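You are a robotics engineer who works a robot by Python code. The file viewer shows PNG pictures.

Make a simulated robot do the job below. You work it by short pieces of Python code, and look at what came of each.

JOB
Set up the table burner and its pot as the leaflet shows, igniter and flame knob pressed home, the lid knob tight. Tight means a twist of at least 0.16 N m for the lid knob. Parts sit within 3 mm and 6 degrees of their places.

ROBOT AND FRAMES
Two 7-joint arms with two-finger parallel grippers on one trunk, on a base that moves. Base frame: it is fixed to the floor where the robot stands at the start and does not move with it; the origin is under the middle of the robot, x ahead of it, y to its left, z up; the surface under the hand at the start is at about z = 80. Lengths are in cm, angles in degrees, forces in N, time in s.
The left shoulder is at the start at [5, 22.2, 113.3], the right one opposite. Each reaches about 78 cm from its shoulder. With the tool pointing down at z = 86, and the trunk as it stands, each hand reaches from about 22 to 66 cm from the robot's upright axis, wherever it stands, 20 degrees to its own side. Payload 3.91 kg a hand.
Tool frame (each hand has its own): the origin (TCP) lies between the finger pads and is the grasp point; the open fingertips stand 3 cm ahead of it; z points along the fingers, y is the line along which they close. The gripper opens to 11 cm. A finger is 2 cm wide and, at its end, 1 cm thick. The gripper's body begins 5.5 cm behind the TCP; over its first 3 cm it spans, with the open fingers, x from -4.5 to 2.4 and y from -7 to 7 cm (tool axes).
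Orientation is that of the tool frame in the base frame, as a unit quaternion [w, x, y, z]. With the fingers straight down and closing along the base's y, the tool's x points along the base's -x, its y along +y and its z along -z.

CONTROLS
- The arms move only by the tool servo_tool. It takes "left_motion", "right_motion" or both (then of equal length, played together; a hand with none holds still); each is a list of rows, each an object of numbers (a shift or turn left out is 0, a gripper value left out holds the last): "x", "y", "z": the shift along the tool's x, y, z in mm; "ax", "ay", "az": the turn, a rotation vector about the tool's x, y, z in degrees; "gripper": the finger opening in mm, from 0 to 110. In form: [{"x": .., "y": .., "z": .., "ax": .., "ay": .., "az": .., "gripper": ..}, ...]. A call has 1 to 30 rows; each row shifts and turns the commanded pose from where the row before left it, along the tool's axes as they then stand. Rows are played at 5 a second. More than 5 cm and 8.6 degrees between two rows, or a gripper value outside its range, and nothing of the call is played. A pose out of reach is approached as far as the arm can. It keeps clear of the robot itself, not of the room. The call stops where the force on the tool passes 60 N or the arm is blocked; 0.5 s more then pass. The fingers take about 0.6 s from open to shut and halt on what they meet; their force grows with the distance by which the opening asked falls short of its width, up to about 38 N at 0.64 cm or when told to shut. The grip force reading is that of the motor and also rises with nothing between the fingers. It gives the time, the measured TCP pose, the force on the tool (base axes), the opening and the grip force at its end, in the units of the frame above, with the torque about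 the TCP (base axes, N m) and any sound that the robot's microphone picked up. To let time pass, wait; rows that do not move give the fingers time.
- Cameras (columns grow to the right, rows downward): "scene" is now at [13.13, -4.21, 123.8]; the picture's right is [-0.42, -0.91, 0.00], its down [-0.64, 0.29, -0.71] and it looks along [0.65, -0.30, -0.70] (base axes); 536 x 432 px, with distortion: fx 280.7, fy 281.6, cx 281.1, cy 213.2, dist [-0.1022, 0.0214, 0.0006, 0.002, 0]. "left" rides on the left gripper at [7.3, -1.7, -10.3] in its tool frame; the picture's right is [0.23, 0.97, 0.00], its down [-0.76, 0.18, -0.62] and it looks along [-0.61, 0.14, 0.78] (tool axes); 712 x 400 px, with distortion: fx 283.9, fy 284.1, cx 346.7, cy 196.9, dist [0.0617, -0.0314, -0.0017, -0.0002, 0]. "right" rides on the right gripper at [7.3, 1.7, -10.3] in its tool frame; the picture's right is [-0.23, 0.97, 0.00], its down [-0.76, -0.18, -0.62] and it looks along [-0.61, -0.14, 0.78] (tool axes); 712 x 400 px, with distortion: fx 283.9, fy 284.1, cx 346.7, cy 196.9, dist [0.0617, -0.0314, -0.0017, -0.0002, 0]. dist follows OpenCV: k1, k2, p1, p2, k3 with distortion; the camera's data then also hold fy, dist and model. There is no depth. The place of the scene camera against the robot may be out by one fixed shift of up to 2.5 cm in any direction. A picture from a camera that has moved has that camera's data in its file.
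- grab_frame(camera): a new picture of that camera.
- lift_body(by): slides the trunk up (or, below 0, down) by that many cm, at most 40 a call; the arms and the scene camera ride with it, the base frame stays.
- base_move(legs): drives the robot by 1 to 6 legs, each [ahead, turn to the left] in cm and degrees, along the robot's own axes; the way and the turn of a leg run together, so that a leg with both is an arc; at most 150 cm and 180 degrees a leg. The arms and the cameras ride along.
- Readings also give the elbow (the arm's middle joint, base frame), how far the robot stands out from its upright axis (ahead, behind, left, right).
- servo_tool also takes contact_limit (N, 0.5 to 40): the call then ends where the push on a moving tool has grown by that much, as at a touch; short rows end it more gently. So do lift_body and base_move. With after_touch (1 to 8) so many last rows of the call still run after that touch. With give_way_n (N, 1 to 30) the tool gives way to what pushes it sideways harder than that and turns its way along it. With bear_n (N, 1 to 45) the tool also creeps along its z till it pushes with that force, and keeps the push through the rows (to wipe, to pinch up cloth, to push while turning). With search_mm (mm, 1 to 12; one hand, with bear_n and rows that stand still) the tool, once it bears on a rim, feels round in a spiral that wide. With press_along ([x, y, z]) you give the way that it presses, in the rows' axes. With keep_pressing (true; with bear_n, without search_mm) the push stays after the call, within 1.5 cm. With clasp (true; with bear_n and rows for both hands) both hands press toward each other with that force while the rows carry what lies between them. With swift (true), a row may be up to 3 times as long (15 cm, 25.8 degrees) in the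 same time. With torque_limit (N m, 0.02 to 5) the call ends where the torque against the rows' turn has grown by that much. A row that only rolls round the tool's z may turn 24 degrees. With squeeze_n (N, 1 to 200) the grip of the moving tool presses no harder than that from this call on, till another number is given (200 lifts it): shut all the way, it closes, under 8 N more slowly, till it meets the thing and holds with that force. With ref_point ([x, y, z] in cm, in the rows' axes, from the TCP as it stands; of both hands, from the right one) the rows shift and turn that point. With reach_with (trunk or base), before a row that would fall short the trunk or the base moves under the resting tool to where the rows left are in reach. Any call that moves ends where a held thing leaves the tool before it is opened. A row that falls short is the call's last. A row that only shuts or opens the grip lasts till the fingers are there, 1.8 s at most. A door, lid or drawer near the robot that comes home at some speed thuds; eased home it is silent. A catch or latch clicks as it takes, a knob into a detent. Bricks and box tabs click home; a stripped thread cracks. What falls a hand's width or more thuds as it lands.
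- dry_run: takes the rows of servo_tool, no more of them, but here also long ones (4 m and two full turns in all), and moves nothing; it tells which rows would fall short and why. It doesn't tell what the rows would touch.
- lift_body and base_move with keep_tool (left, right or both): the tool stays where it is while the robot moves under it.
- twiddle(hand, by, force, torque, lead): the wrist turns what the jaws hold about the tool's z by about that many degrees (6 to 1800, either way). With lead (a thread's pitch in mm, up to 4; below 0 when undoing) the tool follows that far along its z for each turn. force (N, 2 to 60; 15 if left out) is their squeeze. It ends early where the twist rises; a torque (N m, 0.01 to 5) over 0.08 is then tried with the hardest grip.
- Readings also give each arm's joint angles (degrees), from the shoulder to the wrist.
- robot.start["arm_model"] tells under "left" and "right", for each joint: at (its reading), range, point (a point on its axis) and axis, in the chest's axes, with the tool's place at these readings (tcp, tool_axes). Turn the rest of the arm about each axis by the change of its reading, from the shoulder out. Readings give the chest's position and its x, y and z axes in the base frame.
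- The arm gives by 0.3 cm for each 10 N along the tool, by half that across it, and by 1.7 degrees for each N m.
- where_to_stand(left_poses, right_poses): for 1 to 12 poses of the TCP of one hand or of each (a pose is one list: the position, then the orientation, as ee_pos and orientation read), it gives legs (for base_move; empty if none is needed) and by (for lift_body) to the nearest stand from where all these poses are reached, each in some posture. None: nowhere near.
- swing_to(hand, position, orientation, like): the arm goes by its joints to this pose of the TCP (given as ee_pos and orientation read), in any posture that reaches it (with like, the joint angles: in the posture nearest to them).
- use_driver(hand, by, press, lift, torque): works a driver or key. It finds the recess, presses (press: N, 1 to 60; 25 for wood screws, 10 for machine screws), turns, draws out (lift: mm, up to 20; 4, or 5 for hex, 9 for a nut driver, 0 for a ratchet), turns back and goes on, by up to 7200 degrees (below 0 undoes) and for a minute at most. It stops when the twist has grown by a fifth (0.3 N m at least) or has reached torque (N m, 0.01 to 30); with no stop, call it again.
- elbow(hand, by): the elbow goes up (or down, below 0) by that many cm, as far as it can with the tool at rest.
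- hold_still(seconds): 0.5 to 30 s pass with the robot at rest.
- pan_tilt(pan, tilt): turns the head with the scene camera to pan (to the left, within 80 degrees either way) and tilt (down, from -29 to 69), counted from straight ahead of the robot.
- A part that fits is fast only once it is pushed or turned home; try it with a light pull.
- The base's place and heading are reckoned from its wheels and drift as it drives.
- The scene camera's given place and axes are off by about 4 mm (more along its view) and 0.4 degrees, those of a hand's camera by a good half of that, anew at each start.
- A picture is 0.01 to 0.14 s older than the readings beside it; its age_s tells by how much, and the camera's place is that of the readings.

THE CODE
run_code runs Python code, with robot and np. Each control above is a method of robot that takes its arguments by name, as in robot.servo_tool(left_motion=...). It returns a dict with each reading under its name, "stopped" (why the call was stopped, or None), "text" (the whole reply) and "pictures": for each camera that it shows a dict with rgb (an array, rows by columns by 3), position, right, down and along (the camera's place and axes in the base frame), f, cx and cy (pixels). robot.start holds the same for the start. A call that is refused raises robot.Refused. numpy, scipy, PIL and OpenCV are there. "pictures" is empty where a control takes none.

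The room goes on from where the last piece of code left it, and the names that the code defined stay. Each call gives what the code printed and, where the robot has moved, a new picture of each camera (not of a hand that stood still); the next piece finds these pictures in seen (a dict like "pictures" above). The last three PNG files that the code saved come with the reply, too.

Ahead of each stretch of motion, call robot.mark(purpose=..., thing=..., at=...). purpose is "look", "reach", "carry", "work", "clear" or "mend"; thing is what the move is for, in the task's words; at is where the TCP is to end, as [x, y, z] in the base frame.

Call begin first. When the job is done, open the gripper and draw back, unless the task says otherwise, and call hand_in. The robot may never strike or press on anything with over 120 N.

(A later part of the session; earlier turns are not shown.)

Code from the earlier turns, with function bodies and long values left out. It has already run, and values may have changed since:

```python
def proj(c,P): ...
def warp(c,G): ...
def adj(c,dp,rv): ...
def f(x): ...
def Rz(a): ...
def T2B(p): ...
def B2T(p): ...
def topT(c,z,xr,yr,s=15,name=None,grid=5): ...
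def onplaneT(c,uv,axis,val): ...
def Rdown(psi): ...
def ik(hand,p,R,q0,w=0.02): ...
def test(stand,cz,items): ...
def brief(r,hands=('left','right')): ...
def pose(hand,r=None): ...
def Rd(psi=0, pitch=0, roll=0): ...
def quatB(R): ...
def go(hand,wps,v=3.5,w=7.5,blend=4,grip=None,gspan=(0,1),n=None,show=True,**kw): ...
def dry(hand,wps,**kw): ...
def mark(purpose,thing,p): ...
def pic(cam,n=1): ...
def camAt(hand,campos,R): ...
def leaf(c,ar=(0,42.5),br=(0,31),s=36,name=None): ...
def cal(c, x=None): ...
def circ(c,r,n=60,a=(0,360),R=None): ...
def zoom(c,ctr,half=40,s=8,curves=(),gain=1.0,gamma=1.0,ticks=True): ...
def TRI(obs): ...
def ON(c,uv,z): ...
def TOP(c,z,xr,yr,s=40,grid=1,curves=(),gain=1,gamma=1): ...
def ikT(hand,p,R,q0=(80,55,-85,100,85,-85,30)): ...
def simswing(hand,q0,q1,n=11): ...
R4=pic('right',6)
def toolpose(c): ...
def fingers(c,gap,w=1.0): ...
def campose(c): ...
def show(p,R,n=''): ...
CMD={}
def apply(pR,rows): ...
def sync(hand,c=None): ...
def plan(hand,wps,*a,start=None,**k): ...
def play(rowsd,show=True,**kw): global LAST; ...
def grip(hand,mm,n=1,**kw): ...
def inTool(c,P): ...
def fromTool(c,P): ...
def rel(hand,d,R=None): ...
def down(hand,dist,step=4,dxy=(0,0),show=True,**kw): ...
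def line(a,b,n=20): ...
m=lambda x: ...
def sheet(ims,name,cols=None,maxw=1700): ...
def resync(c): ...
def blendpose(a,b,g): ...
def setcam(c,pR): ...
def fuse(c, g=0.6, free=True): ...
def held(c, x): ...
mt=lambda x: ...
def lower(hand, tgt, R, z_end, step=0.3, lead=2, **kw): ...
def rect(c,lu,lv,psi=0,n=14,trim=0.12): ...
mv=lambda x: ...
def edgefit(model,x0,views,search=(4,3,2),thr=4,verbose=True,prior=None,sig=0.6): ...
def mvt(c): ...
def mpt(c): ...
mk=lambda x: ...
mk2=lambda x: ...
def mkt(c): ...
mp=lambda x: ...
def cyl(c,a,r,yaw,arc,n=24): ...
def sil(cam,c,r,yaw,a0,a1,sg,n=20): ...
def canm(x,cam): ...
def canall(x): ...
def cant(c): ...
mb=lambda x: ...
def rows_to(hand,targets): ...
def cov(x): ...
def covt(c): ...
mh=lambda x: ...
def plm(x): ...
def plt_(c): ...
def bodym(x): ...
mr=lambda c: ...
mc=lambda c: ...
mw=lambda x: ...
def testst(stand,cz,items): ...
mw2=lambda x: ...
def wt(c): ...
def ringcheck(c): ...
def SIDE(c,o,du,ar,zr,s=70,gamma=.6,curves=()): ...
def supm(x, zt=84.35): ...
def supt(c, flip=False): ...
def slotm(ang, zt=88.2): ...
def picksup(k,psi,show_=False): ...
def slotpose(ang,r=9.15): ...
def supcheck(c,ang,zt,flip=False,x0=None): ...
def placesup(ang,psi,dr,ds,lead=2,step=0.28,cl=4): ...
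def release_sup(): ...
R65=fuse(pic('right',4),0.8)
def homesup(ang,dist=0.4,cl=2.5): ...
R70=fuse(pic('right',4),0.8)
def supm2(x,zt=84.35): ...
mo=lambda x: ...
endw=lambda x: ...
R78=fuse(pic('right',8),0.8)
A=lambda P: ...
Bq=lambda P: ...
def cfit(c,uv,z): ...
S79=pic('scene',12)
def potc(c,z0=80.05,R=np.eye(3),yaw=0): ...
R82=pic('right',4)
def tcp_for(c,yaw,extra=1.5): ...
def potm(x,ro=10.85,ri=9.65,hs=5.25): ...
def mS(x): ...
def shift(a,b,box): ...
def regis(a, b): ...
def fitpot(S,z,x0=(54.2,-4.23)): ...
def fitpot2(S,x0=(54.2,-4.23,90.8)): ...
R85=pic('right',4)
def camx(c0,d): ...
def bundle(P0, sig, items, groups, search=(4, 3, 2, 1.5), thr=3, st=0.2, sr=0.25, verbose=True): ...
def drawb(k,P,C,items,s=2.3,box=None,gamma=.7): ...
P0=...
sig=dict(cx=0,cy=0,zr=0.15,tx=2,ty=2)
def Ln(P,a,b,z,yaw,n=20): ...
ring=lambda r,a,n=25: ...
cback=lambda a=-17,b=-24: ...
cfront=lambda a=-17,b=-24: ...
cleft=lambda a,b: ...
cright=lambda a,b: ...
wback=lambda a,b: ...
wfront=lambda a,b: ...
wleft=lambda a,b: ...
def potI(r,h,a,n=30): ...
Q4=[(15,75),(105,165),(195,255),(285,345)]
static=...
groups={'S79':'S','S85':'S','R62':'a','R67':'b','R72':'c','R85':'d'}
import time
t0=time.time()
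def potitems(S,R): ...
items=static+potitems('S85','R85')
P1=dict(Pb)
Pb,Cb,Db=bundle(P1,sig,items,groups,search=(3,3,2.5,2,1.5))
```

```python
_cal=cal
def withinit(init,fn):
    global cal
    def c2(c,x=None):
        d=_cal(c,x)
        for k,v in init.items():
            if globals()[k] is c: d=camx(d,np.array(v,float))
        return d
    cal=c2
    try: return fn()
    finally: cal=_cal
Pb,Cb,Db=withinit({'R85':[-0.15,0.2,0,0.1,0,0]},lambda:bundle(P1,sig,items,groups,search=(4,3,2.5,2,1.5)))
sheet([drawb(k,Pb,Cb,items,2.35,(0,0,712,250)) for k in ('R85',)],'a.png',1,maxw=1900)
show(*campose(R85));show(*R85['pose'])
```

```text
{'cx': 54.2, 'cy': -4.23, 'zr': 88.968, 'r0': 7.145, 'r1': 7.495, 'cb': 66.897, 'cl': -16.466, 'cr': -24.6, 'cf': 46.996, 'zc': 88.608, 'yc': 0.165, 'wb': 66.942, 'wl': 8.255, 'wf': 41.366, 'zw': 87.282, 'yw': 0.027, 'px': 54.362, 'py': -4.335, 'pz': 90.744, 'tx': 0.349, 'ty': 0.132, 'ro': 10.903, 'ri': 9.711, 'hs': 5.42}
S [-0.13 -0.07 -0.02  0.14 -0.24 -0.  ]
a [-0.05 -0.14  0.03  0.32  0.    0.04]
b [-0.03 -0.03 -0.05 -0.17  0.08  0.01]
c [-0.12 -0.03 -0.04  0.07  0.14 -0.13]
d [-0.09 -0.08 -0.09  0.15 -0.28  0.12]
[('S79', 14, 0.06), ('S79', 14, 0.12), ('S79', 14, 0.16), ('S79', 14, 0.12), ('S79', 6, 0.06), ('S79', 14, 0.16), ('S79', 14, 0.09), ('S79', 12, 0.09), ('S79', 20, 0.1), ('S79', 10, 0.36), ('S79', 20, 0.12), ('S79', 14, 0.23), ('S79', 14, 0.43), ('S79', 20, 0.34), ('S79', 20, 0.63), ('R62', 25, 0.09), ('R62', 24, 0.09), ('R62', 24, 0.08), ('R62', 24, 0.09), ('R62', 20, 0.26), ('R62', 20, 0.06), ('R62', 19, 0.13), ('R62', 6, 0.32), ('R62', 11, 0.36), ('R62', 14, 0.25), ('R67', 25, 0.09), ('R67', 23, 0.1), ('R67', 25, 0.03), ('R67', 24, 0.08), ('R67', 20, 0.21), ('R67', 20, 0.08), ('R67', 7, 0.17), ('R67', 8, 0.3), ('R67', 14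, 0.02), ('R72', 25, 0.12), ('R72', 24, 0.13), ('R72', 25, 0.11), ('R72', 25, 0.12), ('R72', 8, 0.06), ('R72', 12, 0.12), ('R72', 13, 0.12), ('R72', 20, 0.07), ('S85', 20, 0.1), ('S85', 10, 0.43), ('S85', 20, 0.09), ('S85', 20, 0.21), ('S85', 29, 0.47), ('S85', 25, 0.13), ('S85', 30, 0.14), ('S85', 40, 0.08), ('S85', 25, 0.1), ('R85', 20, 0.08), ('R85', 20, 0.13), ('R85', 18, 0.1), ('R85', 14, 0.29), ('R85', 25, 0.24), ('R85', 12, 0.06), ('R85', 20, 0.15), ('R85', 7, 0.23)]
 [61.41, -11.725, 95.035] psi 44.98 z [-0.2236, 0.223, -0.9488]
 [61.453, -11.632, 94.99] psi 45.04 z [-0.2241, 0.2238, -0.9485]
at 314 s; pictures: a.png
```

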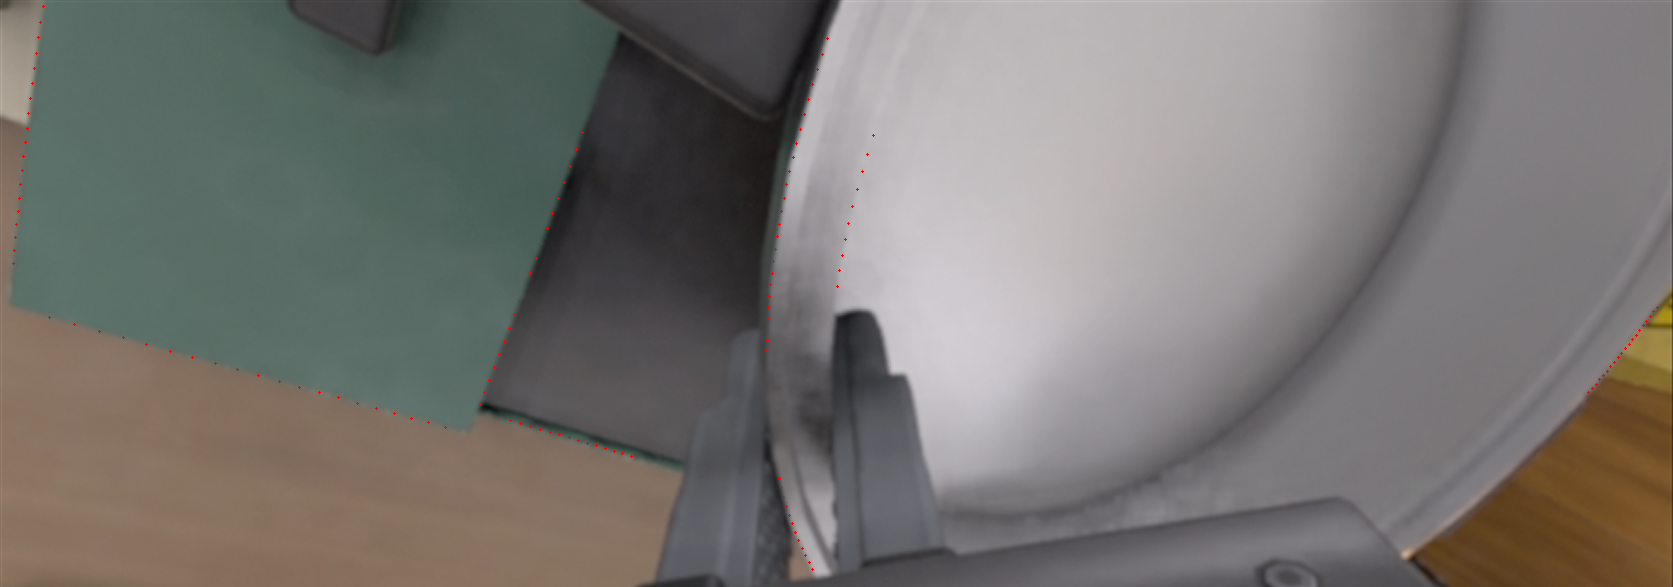

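```python
p0,R0_=CMD['right']
rows=rows_to('right',[(p0+[-0.18,0.10,0.02],R0_),(p0+[-0.18,0.10,-0.1],R0_),(p0+[-0.18,0.10,-0.22],R0_),(p0+[-0.18,0.10,-0.32],R0_)])
print(rows)
r=play({'right':rows+[{'x':0}]*2})
S86=pic('scene',8);R86=pic('right',4)
fitpot2(S86,(54.2,-4.23,90.6));regis(S79,S86)
```

```text
[{'x': 0.564, 'y': 1.942, 'z': 0.437, 'ax': 0.0, 'ay': 0.0, 'az': 0.0}, {'x': -0.0, 'y': -0.38, 'z': 1.138, 'ax': 0.0, 'ay': 0.0, 'az': 0.0}, {'x': -0.0, 'y': -0.38, 'z': 1.138, 'ax': 0.0, 'ay': 0.0, 'az': 0.0}, {'x': -0.0, 'y': -0.317, 'z': 0.949, 'ax': 0.0, 'ay': 0.0, 'az': 0.0}]
t=315.6 stopped=None
 right T=[ 61.16 -11.5   95.03] psi=44.9 z=[-0.225, 0.23, -0.947] F=[ 2.49 -0.32  2.4 ] M=[-0.29 -0.25 -0.03] gap=1.03 gf=38.1 q=[81, 24, -79, 96, -81, 90, -153]
  | right joints allow a turn about the tool's z of: [360.0, -20.0]
  cmd-meas [ 0.12 -0.03 -0.36] [-0.34 -0.11  0.14]
[54.072, -4.158, 90.747, 0.575, 0.511] [(50, 0.27), (47, 0.13), (50, 0.12), (50, 0.09), (47, 0.1)]
   [-0.02 -0.02] 0.978 [ 0. -0.]
   [-0.08  0.15] 0.984 [-0.01  0.01]
   [0.02 0.1 ] 0.982 [-0.01 -0.  ]
   [-0.04  0.01] 0.996 None
   [0.37 0.13] 0.721 [-0.01 -0.05]
at 316 s; pictures: scene
```

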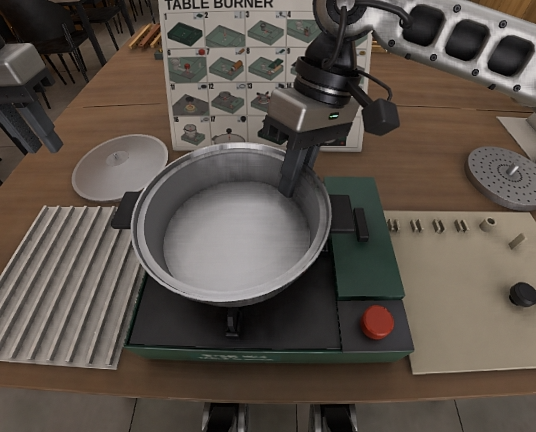

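```python
SC=np.array([75,-59.])
def stc(c,z=82.3,r=9,zp=85.5): return [circ([*c,z],r,90),circ([*c,80.05],r,90),line([*c,z],[*c,zp],3)]
ims=[]
for c in (S86,R78,R82,R4,R65,R70):
    uv=proj(cal(c),np.array([*SC,82.3]));d=np.linalg.norm(cal(c)['position']-[*SC,82.3]);h=int(284*12/d*1.25)
    ims.append(zoom(c,uv,(h,int(h*.7)),420/h,stc(SC),gamma=.7))
sheet(ims,'a.png',2,maxw=1800)
```

```text
at 316 s; pictures: a.png
```

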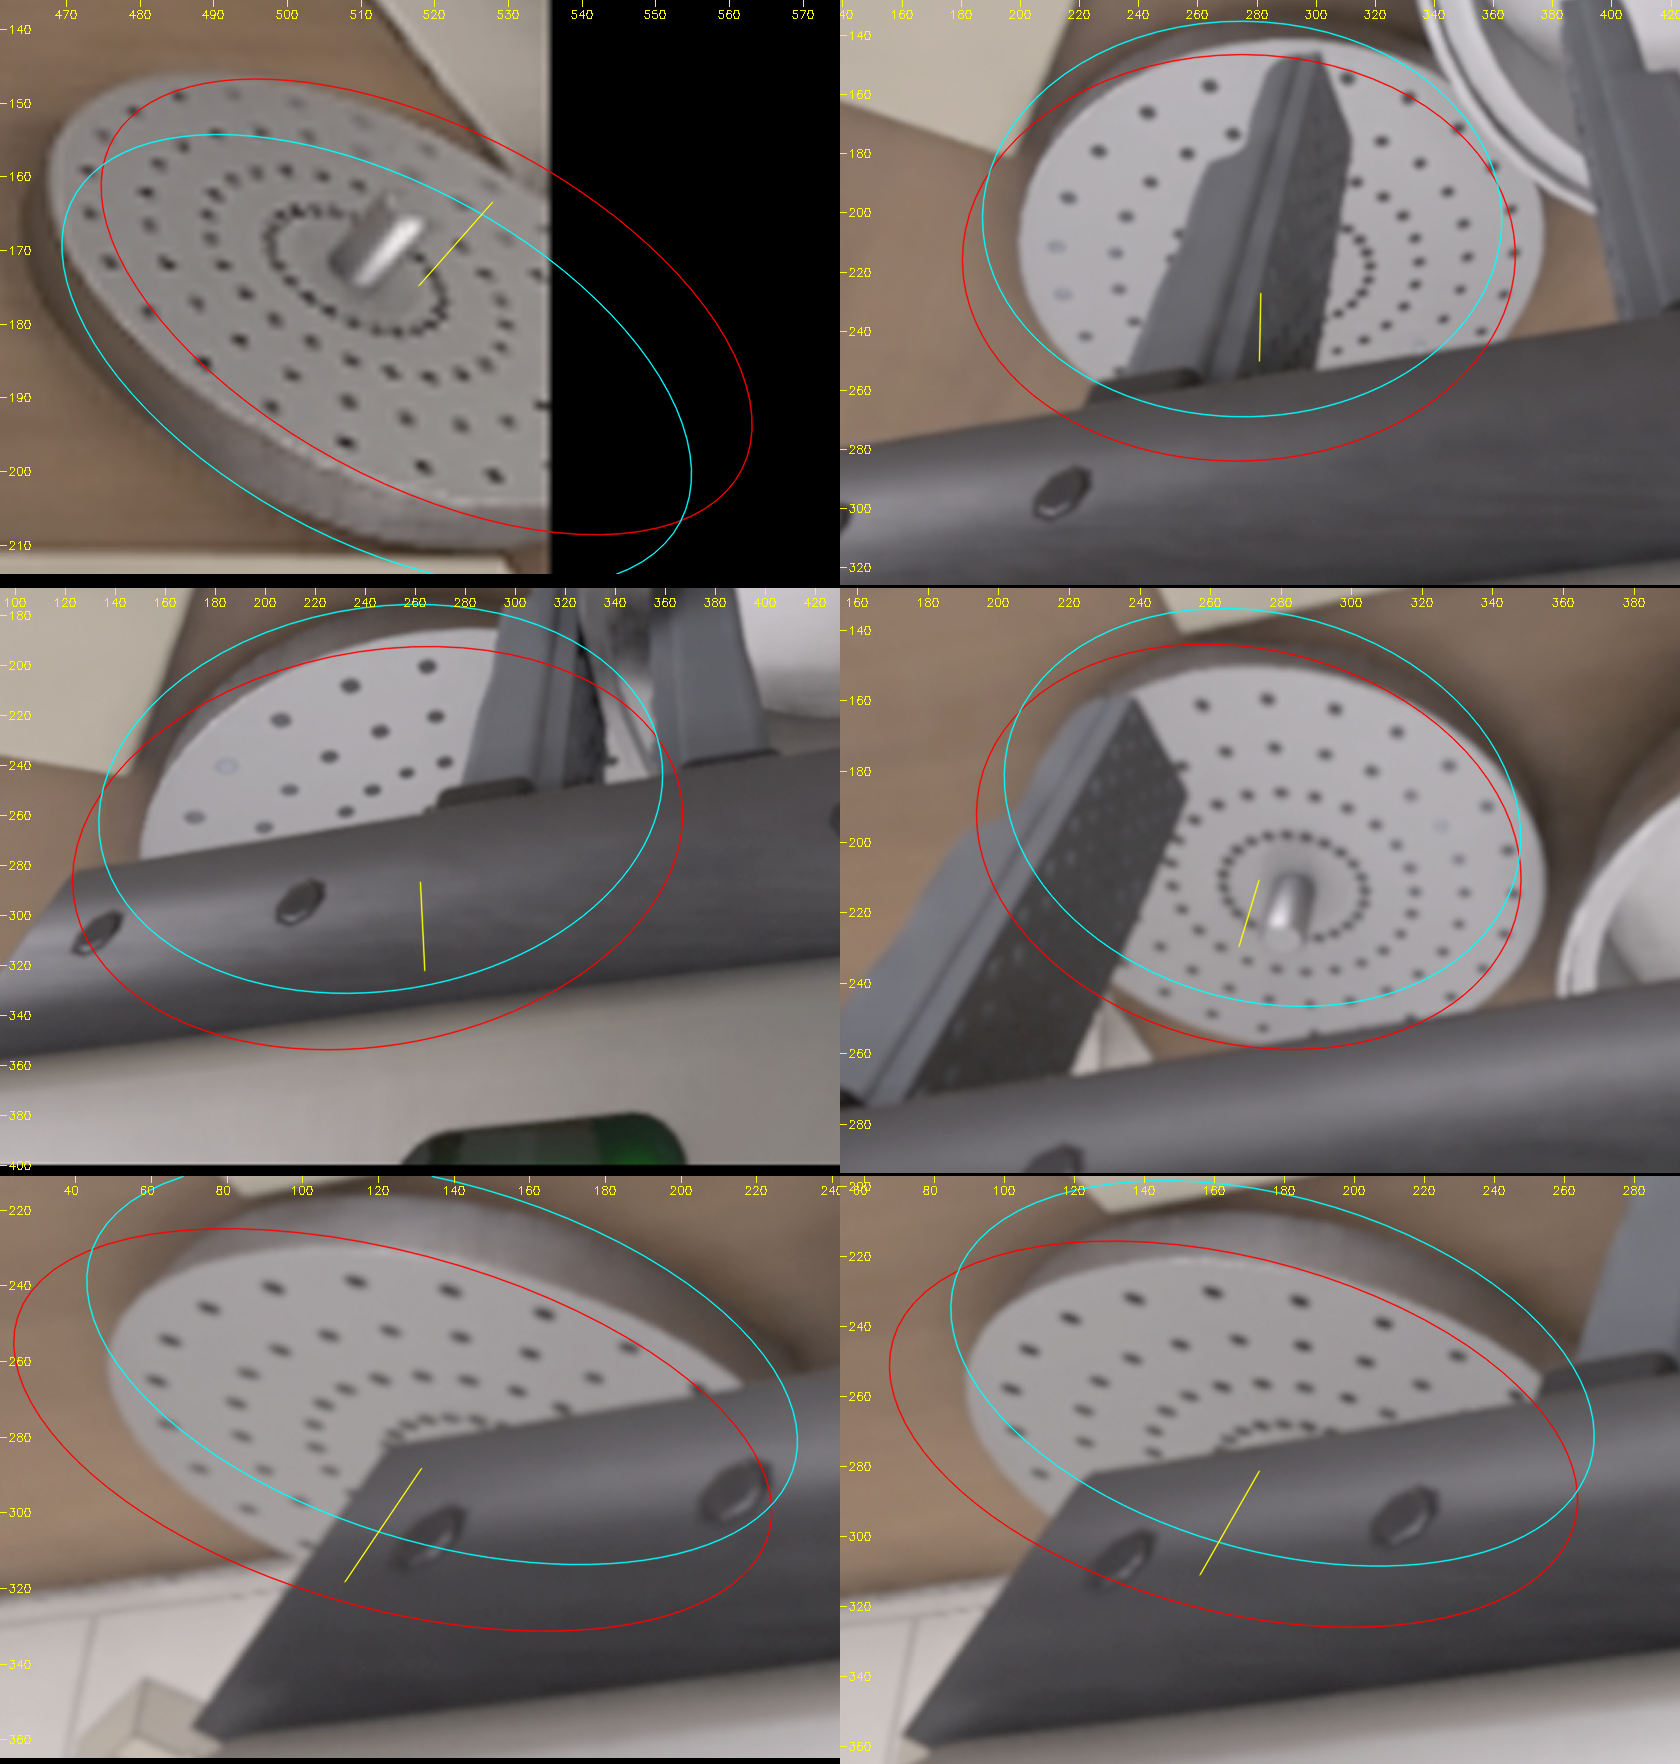

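```python
e78=[(200,205),(208,178),(235,154),(270,143),(320,143),(376,205),(374,225),(212,245)]
e4=[(245,153),(280,150),(320,160),(348,186),(355,212),(347,236),(245,249)]
e65=[(49,258),(58,241),(90,230),(130,231),(175,243),(212,263),(62,288)]
eS=[(467.5,160),(473,149.5),(490,145.5),(512,150.5),(531,160),(475,178),(492,193),(515,203)]
for z in (81.6,81.9,82.2,82.5): print(z,[cfit(c,e,z) for c,e in ((R78,e78),(R4,e4),(R65,e65),(S86,eS))])
print(TRI([(R4,(281,227)),(S86,(516,164.5))]),TRI([(R4,(284,213)),(S86,(509.5,172.5))]))
```

```text
81.6 [(array([ 76.03, -58.08,   8.88]), 0.077), (array([ 76.21, -58.35,   9.08]), 0.085), (array([ 76.35, -58.4 ,   8.93]), 0.046), (array([ 76.16, -58.18,   9.01]), 0.061)]
81.9 [(array([ 75.91, -57.85,   8.77]), 0.076), (array([ 75.97, -58.21,   8.98]), 0.084), (array([ 75.99, -57.96,   8.79]), 0.045), (array([ 75.84, -57.8 ,   8.94]), 0.06)]
82.2 [(array([ 75.79, -57.62,   8.65]), 0.075), (array([ 75.73, -58.06,   8.87]), 0.083), (array([ 75.63, -57.52,   8.64]), 0.044), (array([ 75.52, -57.43,   8.87]), 0.06)]
82.5 [(array([ 75.68, -57.4 ,   8.54]), 0.074), (array([ 75.48, -57.91,   8.77]), 0.082), (array([ 75.27, -57.08,   8.49]), 0.043), (array([ 75.2 , -57.05,   8.8 ]), 0.06)]
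(array([ 76.46, -58.34,  83.81]), [[-0.0, -0.1], [-0.0, -0.0]]) (array([ 76.3 , -58.27,  81.57]), [[0.2, 0.3], [0.1, 0.2]])
at 316 s; pictures: none, as the robot has not moved
```

```python
mark('clear','pot',CMD['right'][0]-CMD['right'][1][:,2]*6.5)
r=play({'right':[{'ax':0.8,'z':-1.2},{'gripper':28},{'x':0}]})
S87=pic('scene',8);R87=pic('right',4)
fitpot2(S87,(54.15,-4.2,90.65));regis(S79,S87)
```

```text
t=316.5 stopped=None
 right T=[ 61.   -11.4   94.73] psi=45.3 z=[-0.22, 0.21, -0.953] F=[ 0.06  0.67 -0.9 ] M=[ 0.04 -0.    0.  ] gap=2.81 gf=0.0 q=[81, 24, -80, 96, -81, 90, -153]
  | right joints allow a turn about the tool's z of: [330.0, -20.0]
  cmd-meas [ 0.3  -0.16  0.05] [ 0.22 -0.28 -0.26]
[54.057, -4.178, 90.659, 0.055, 0.002] [(50, 0.3), (44, 0.13), (50, 0.11), (50, 0.1), (50, 0.13)]
   [-0.02 -0.23] 0.99 [ 0.03 -0.  ]
   [-0.11  0.11] 0.982 [-0.01  0.01]
   [0.   0.06] 0.962 [-0.01 -0.  ]
   [-0.04 -0.03] 0.998 None
   [0.28 0.09] 0.723 [-0.01 -0.04]
at 317 s; pictures: scene, right
```

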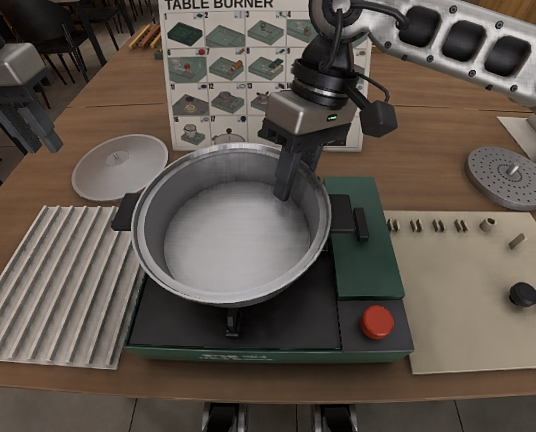

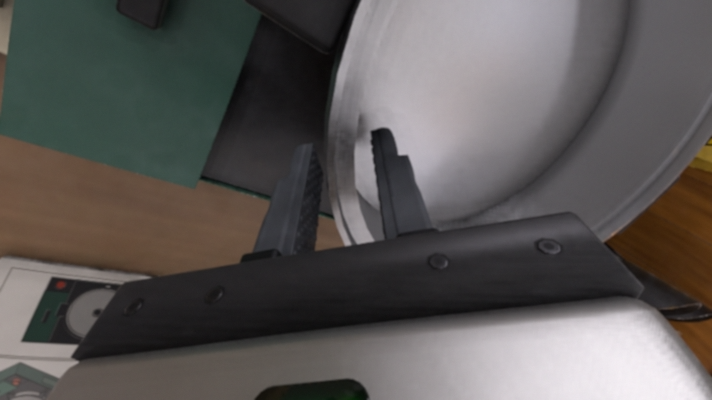

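```python
POT=np.array([54.08,-4.18]);SC=np.array([76.25,-58.27])
def handles(S,pot=POT,z=95.5):
    def m(x):
        R=Rz(x[0]);o=np.array([*pot,x[1]]);w=x[2]
        L=lambda a,b:line([*a,0],[*b,0],10)@R.T+o
        return [L((w,11.6),(w,13.3)),L((w,-11.6),(w,-13.3)),L((-1.8,x[3]),(1.8,x[3])),L((-1.8,-x[3]),(1.8,-x[3]))]
    x=edgefit(m,np.array([0.3,z,2.5,13.75]),[(S,None)],search=(3,2,1.5));return m(x)
hc=handles(S87)
sheet([zoom(S87,(235,215),(135,100),6,hc,gamma=.7)],'a.png')
p0,R0_=CMD['right'];Rs=Rd(-30,8,0)
Ps=np.array([*SC,82.15])-Rs[:,2]*2.95
w=[(p0-R0_[:,2]*7.2,R0_),(np.array([69,-30,101.]),Rd(10,4,8)),(Ps+[0,0,5.5],Rs)]
dry('right',w+[(Ps,Rs)])
rows=plan('right',w,3.8,7.5,4,grip=36,gspan=(0.5,1))
k=3
play({'right':rows[:0]}) if False else None
mark('reach','steamer plate',Ps)
r=play({'right':rows})
R88=pic('right',4);S88=pic('scene',6);fuse(R88)
sheet([zoom(R88,(356,130),(200,130),4,[circ([*SC,81.7],8.95,90),circ([*SC,83.95],0.75),circ([*SC,81.7],0.75)],gamma=.8)],'b.png')
fitpot2(S88,(54.1,-4.2,90.65))
```

```text
[0.212, 95.055, 3.221, 14.023] [(10, 0.55), (10, 0.06), (10, 0.14), (8, 0.11)]
20 every row is in reach
t=320.9 stopped=None
 right T=[ 76.01 -57.75  90.59] psi=-29.7 z=[0.123, -0.075, -0.99] F=[-0.97 -0.27  0.  ] M=[ 0.01 -0.04  0.03] gap=3.61 gf=0.1 q=[80, 56, -80, 58, -100, 82, -148]
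  | right joints allow a turn about the tool's z of: [320.0, -20.0]
  cmd-meas [-0.12 -0.31 -0.02] [ 0.35  0.09 -0.31]
[54.067, -4.185, 90.666, 0.047, -0.025] [(50, 0.25), (46, 0.09), (50, 0.1), (50, 0.12), (50, 0.12)]
at 321 s; pictures: scene, right, a.png, b.png
```

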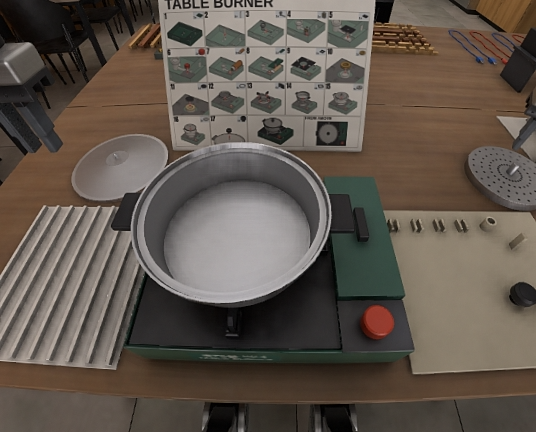

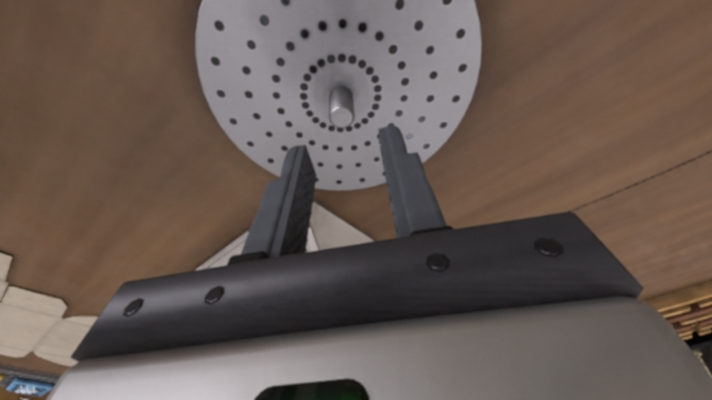

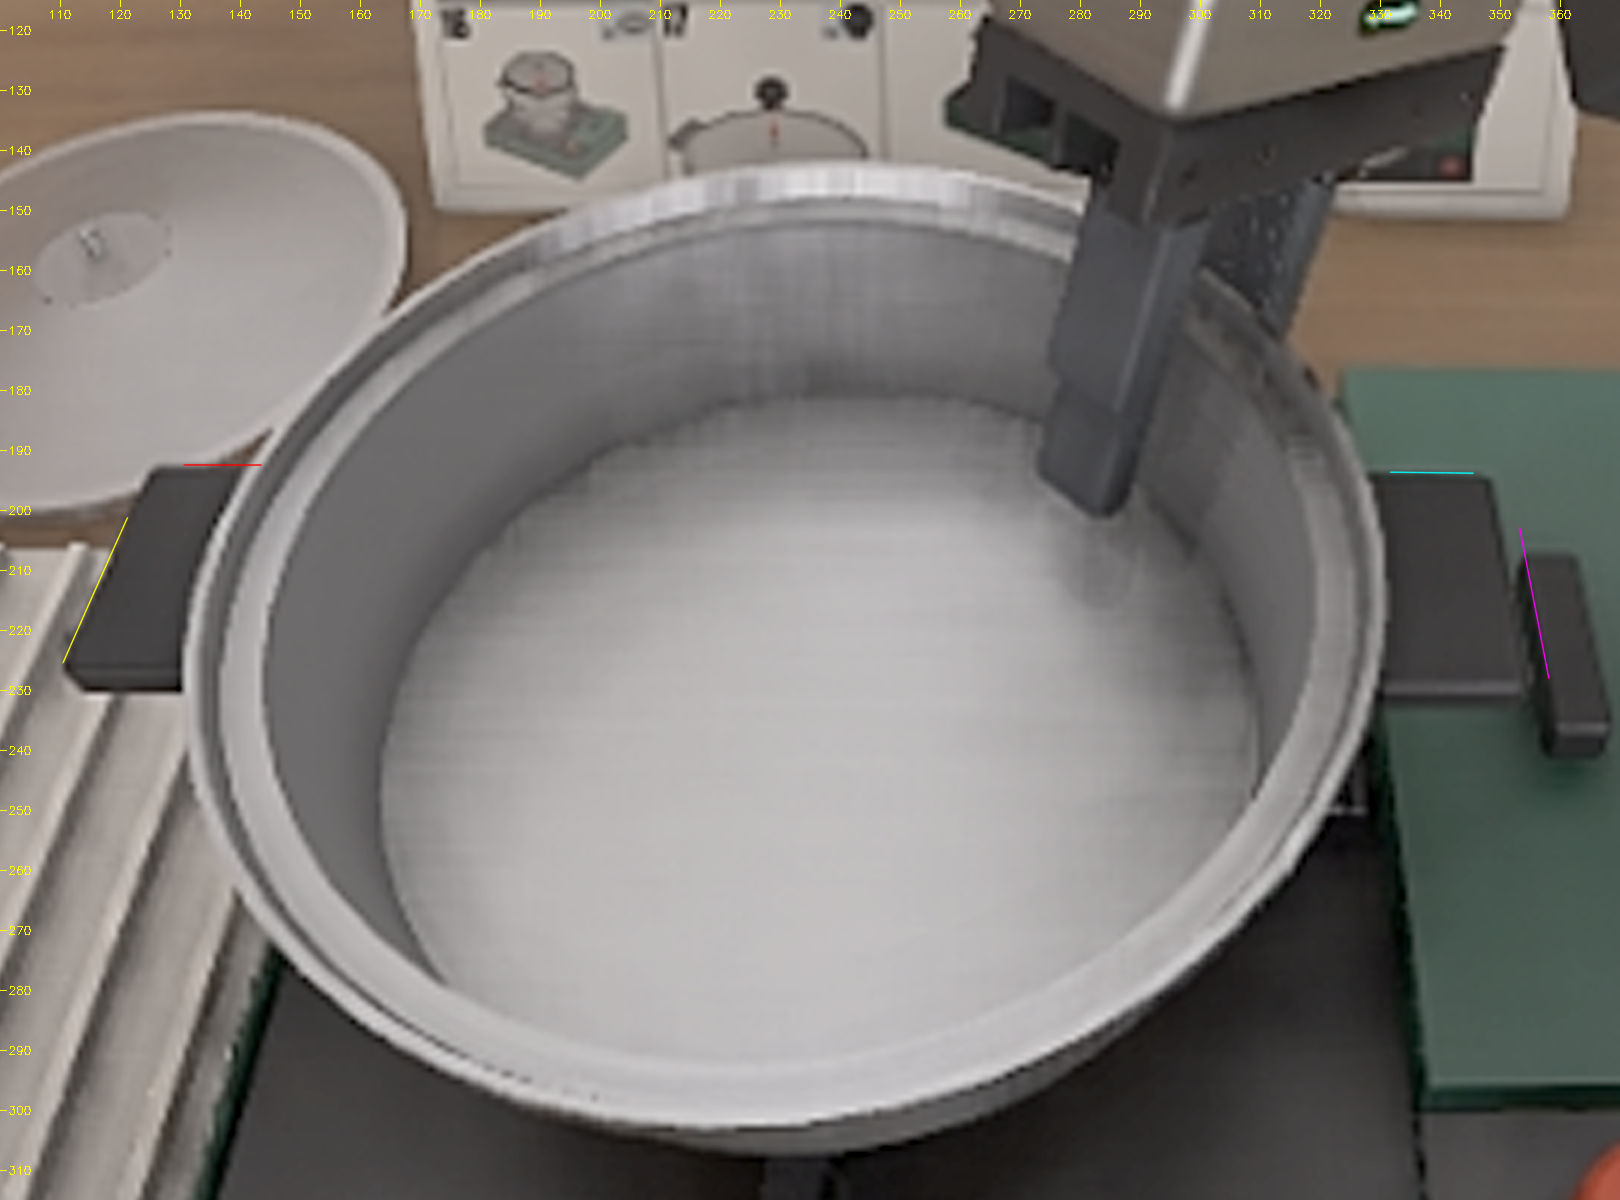

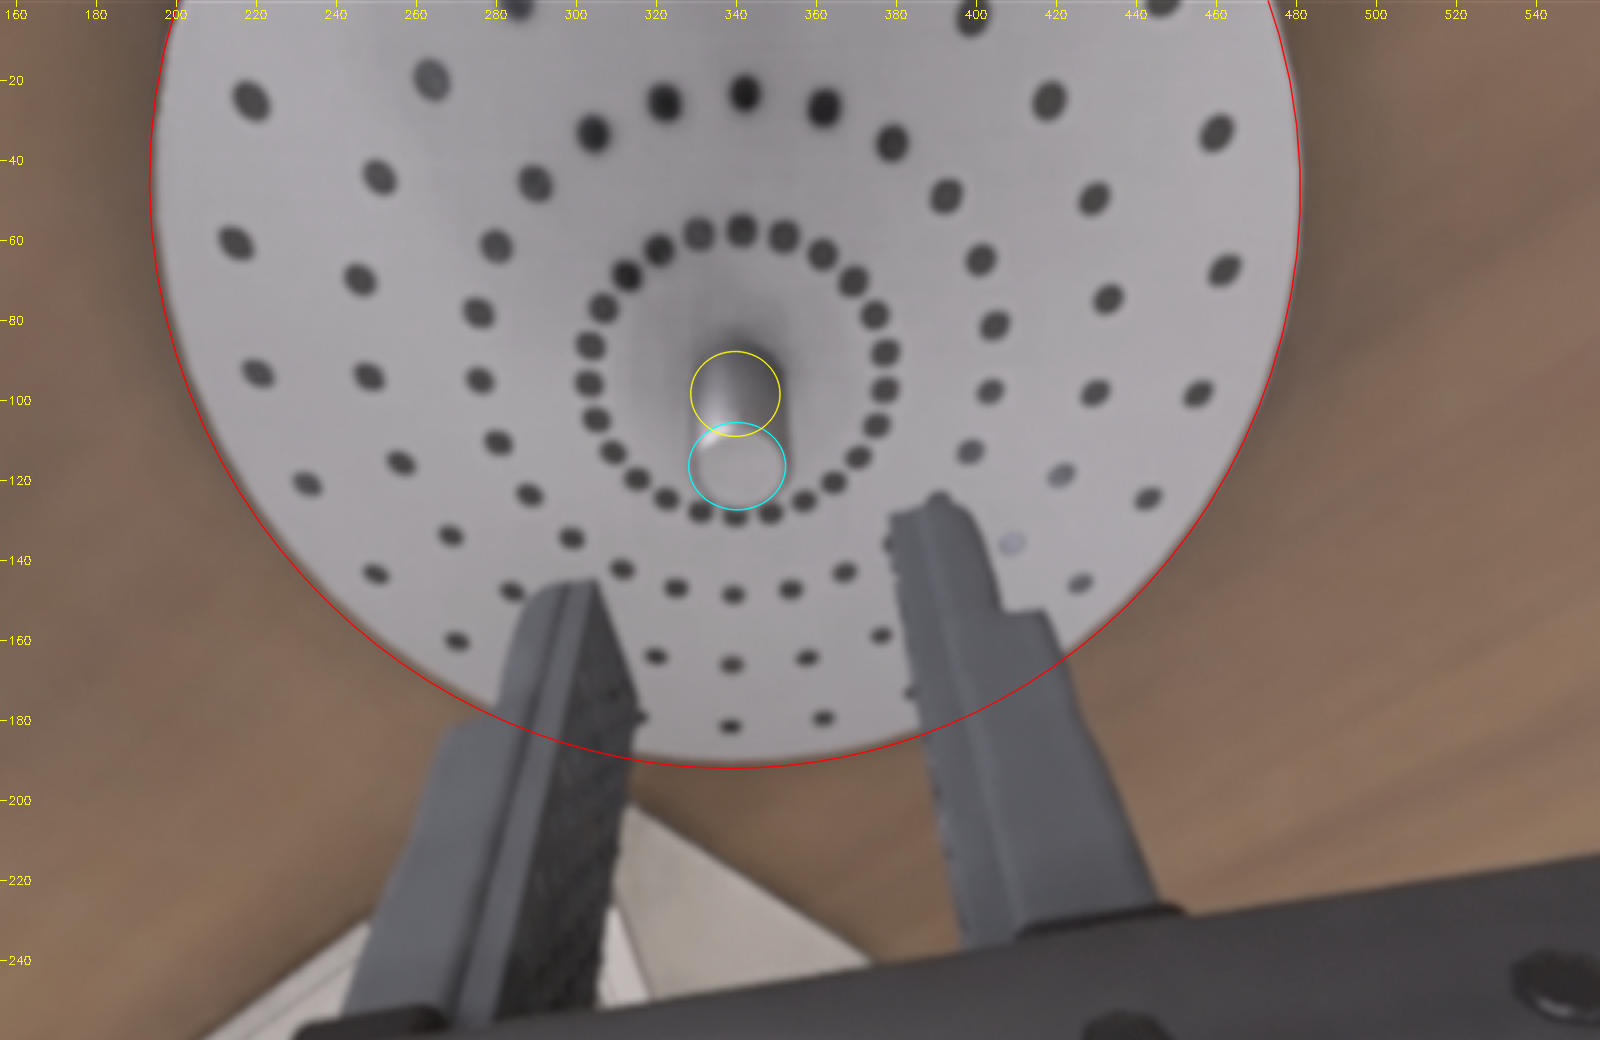

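```python
stm=lambda x:[circ([x[0],x[1],81.7],x[2],30,(10,80)),circ([x[0],x[1],81.7],x[2],30,(-140,-55))]
xs=edgefit(stm,np.array([*SC,8.92]),[(R88,None)],search=(4,3,2))
SC=xs[:2];RST=xs[2]
Ps=np.array([*SC,83.0])+Rs[:,2]*(0.85/0.99-2.95)
print(Ps,CMD['right'][0])
r=go('right',[(Ps+[0,0,2.2],Rs),(Ps,Rs)],v=1.4,blend=1,grip=30,contact_limit=5)
r=play({'right':[{'gripper':0},{'x':0}]},squeeze_n=200)
R89=pic('right',4)
sheet([zoom(R89,(356,130),(356,130),2.35,[circ([*SC,81.7],RST,90),circ([*SC,83.95],0.75),circ([*SC,81.7],0.75)],gamma=.8)],'b.png')
```

```text
[76.173, -58.131, 8.854] [(30, 0.07), (24, 0.06)]
[ 75.92 -57.99  85.07] [ 75.95 -57.88  90.6 ]
t=323.6 stopped=None
 right T=[ 75.88 -58.05  85.06] psi=-29.8 z=[0.121, -0.067, -0.99] F=[ 0.57 -0.1  -0.5 ] M=[-0.    0.01 -0.01] gap=3.00 gf=0.0 q=[74, 54, -80, 54, -100, 75, -150]
  | right joints allow a turn about the tool's z of: [320.0, -20.0]
  cmd-meas [0.04 0.07 0.01] [-0.12  0.02 -0.23]
t=324.7 stopped=None
 right T=[ 75.89 -58.04  85.06] psi=-30.1 z=[0.119, -0.067, -0.991] F=[ 0.26 -0.11  0.6 ] M=[ 0.02  0.02 -0.01] gap=1.50 gf=37.5 q=[74, 54, -80, 54, -100, 75, -149]
  | right joints allow a turn about the tool's z of: [320.0, -20.0]
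  cmd-meas [0.03 0.05 0.01] [-0.15 -0.09  0.13]
at 325 s; pictures: scene, right, b.png
```

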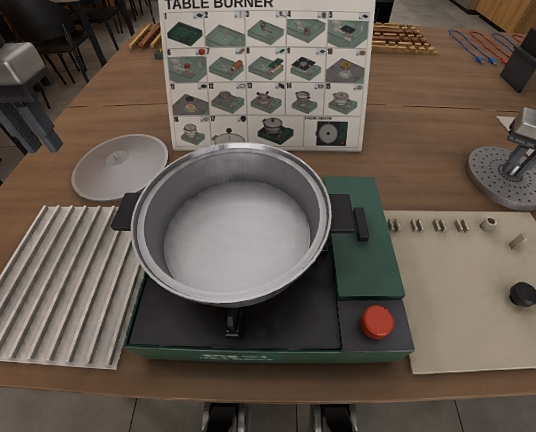

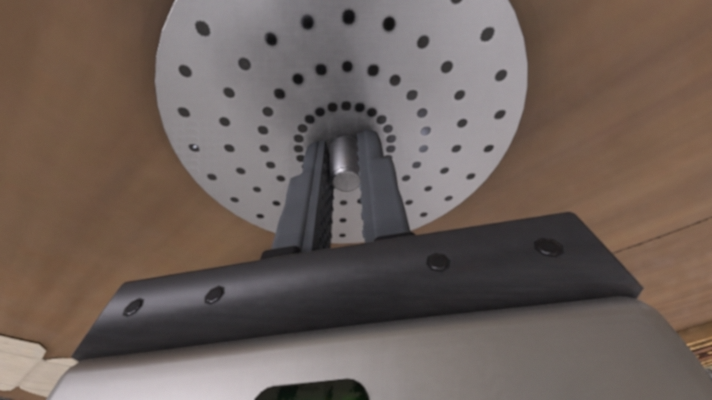

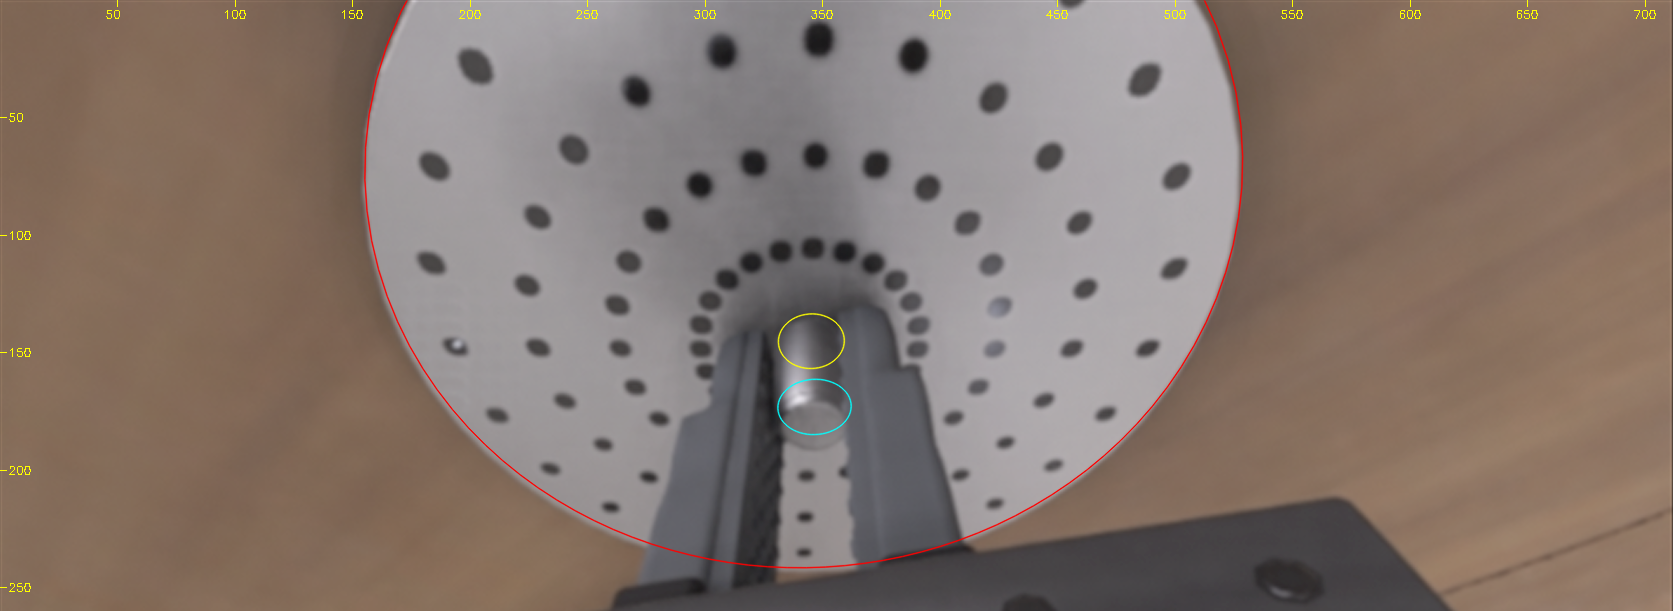

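```python
fuse(R89,free=False)
xs=edgefit(lambda x:[circ([x[0],x[1],81.7],x[2],30,(5,95)),circ([x[0],x[1],81.7],x[2],30,(-150,-58))],np.array([*SC,8.87]),[(R89,None)],search=(3,2))
stT=inTool(R89,[xs[0],xs[1],81.7]);print(stT)
Rs2=Rd(0,8,0);AIM=np.array([54.11,-4.2])
def st_tcp(c,R=Rs2): return np.array(c,float)-R@stT
Pend=st_tcp([*AIM,92.65])
mark('carry','steamer plate',Pend)
p0,R0_=CMD['right']
w=[(p0+[-0.5,0.5,5],R0_),(np.array([71,-45,98.]),Rd(-24,8,0)),(np.array([63,-25,104.3]),Rd(-12,8,0)),(st_tcp([*AIM,100.4]),Rs2),(st_tcp([*AIM,98.9]),Rs2)]
dry('right',w+[(Pend,Rs2)])
r=go('right',w,v=3.0,w=6,blend=4)
R90=pic('right',4);S90=pic('scene',6);fuse(R90,free=True)
c=fromTool(R90,stT);print(c)
cv=[circ(c,xs[2],90),circ([*POT,90.66+5.43],9.69,90),circ([*POT,96.66],10.89,90)]
sheet([zoom(R90,(356,130),(356,130),2.35,cv,gamma=.8)],'b.png')
```

```text
[76.234, -58.283, 8.911] [(29, 0.08), (24, 0.07)]
[ 0.07 -0.05  3.37]
23 every row is in reach
t=330.1 stopped=None
 right T=[ 53.68  -4.23 102.39] psi=-0.1 z=[0.139, 0.004, -0.99] F=[ 0.13 -0.06 -1.7 ] M=[-0.01  0.03 -0.03] gap=1.50 gf=38.0 q=[99, 6, -82, 108, -86, 97, -77]
  | right joints allow a turn about the tool's z of: [250.0, -90.0]
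  cmd-meas [ 0.03  0.08 -0.14] [-0.22  0.01  0.06]
[54.08 -4.27 99.04]
at 330 s; pictures: scene, right, b.png
```

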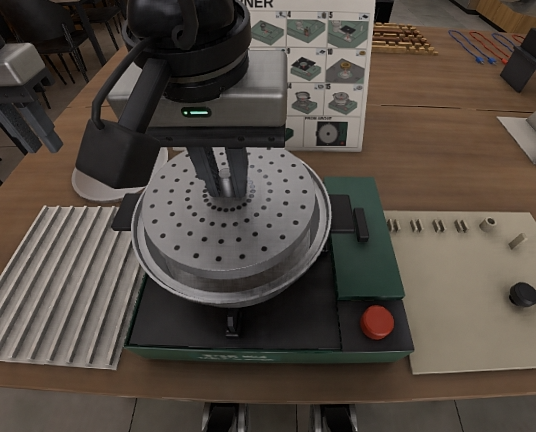

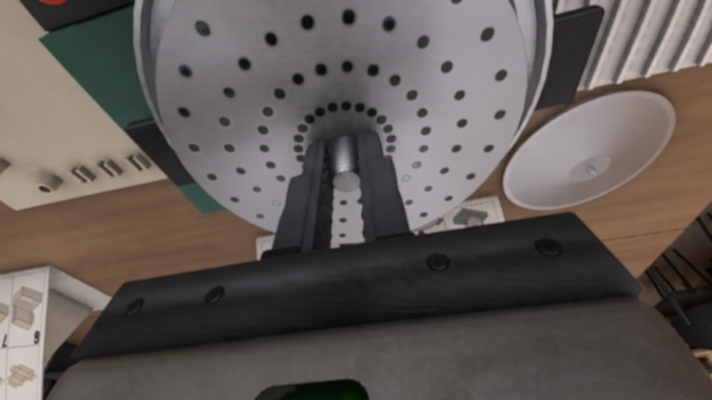

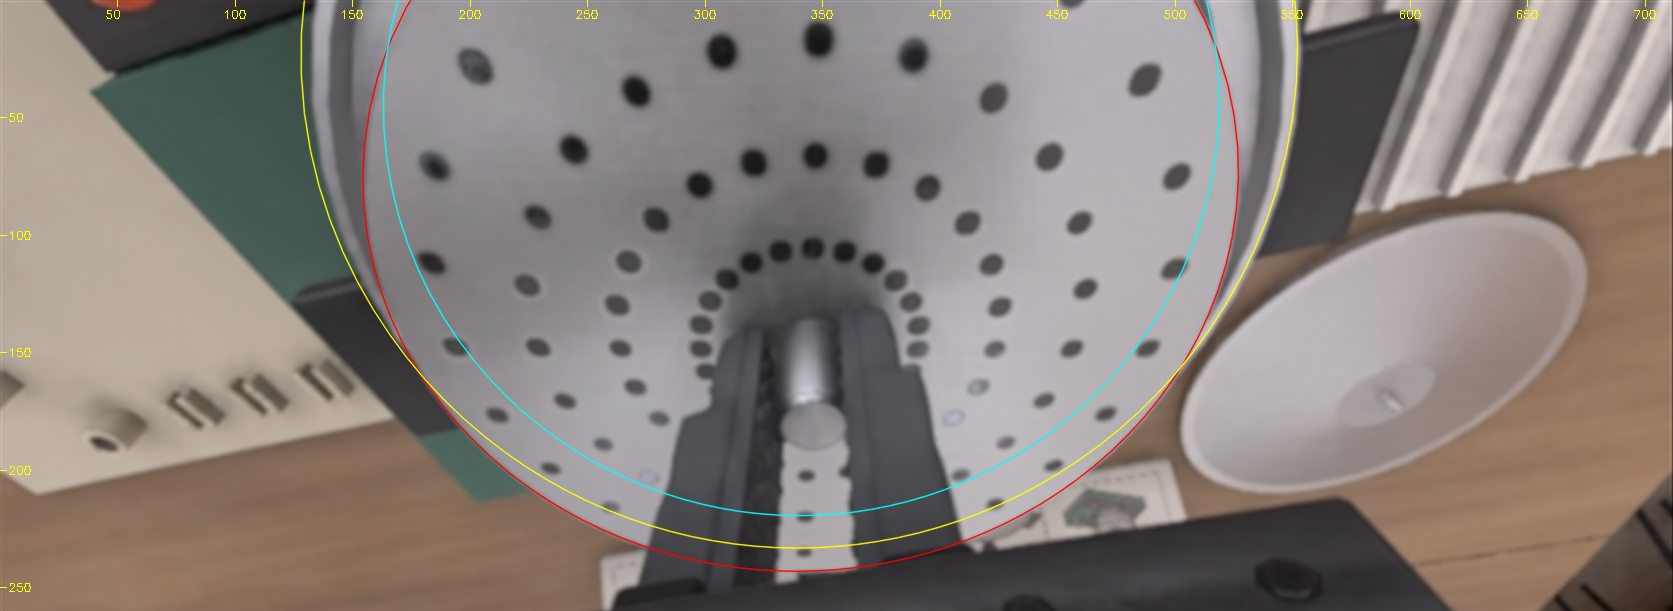

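```python
xp=edgefit(lambda x:[circ([x[0],x[1],96.66],x[2],20,(72,112)),circ([x[0],x[1],96.66],x[2],20,(-108,-72))],np.array([54.08,-4.0,10.83]),[(R90,None)],search=(4,3,2))
p0,R0_=CMD['right']
tg=p0[:2]+[AIM[0]-c[0],xp[1]-0.02-c[1]];print(tg)
r=lower('right',tg,None,p0[2]-(c[2]-93.25),step=1.0,lead=2,contact_limit=3)
R91=pic('right',4);S91=pic('scene',6);fuse(R91,free=True)
c=fromTool(R91,stT);print(c)
cv=[circ(c,xs[2],90),circ([*POT,90.66+5.43],9.69,90),circ([*POT,96.66],10.89,90)]
sheet([zoom(R91,(356,140),(356,140),2.35,cv,gamma=.8)],'b.png')
sheet([zoom(S91,(235,215),(135,100),6,cv,gamma=.7)],'a.png')
```

```text
[54.202, -4.1, 10.876] [(18, 0.13), (12, 0.16)]
[53.72 -4.06]
t=332.9 stopped=None
 right T=[53.7  -3.92 96.79] psi=-0.1 z=[0.139, 0.004, -0.99] F=[-0.13  0.06 -1.6 ] M=[-0.02  0.02  0.01] gap=1.50 gf=37.8 q=[94, 5, -89, 109, -94, 92, -76]
  | right joints allow a turn about the tool's z of: [250.0, -90.0]
  cmd-meas [ 0.02 -0.14 -0.22] [-0.06  0.01  0.04]
[54.17 -4.06 93.32]
at 333 s; pictures: scene, right, b.png, a.png
```

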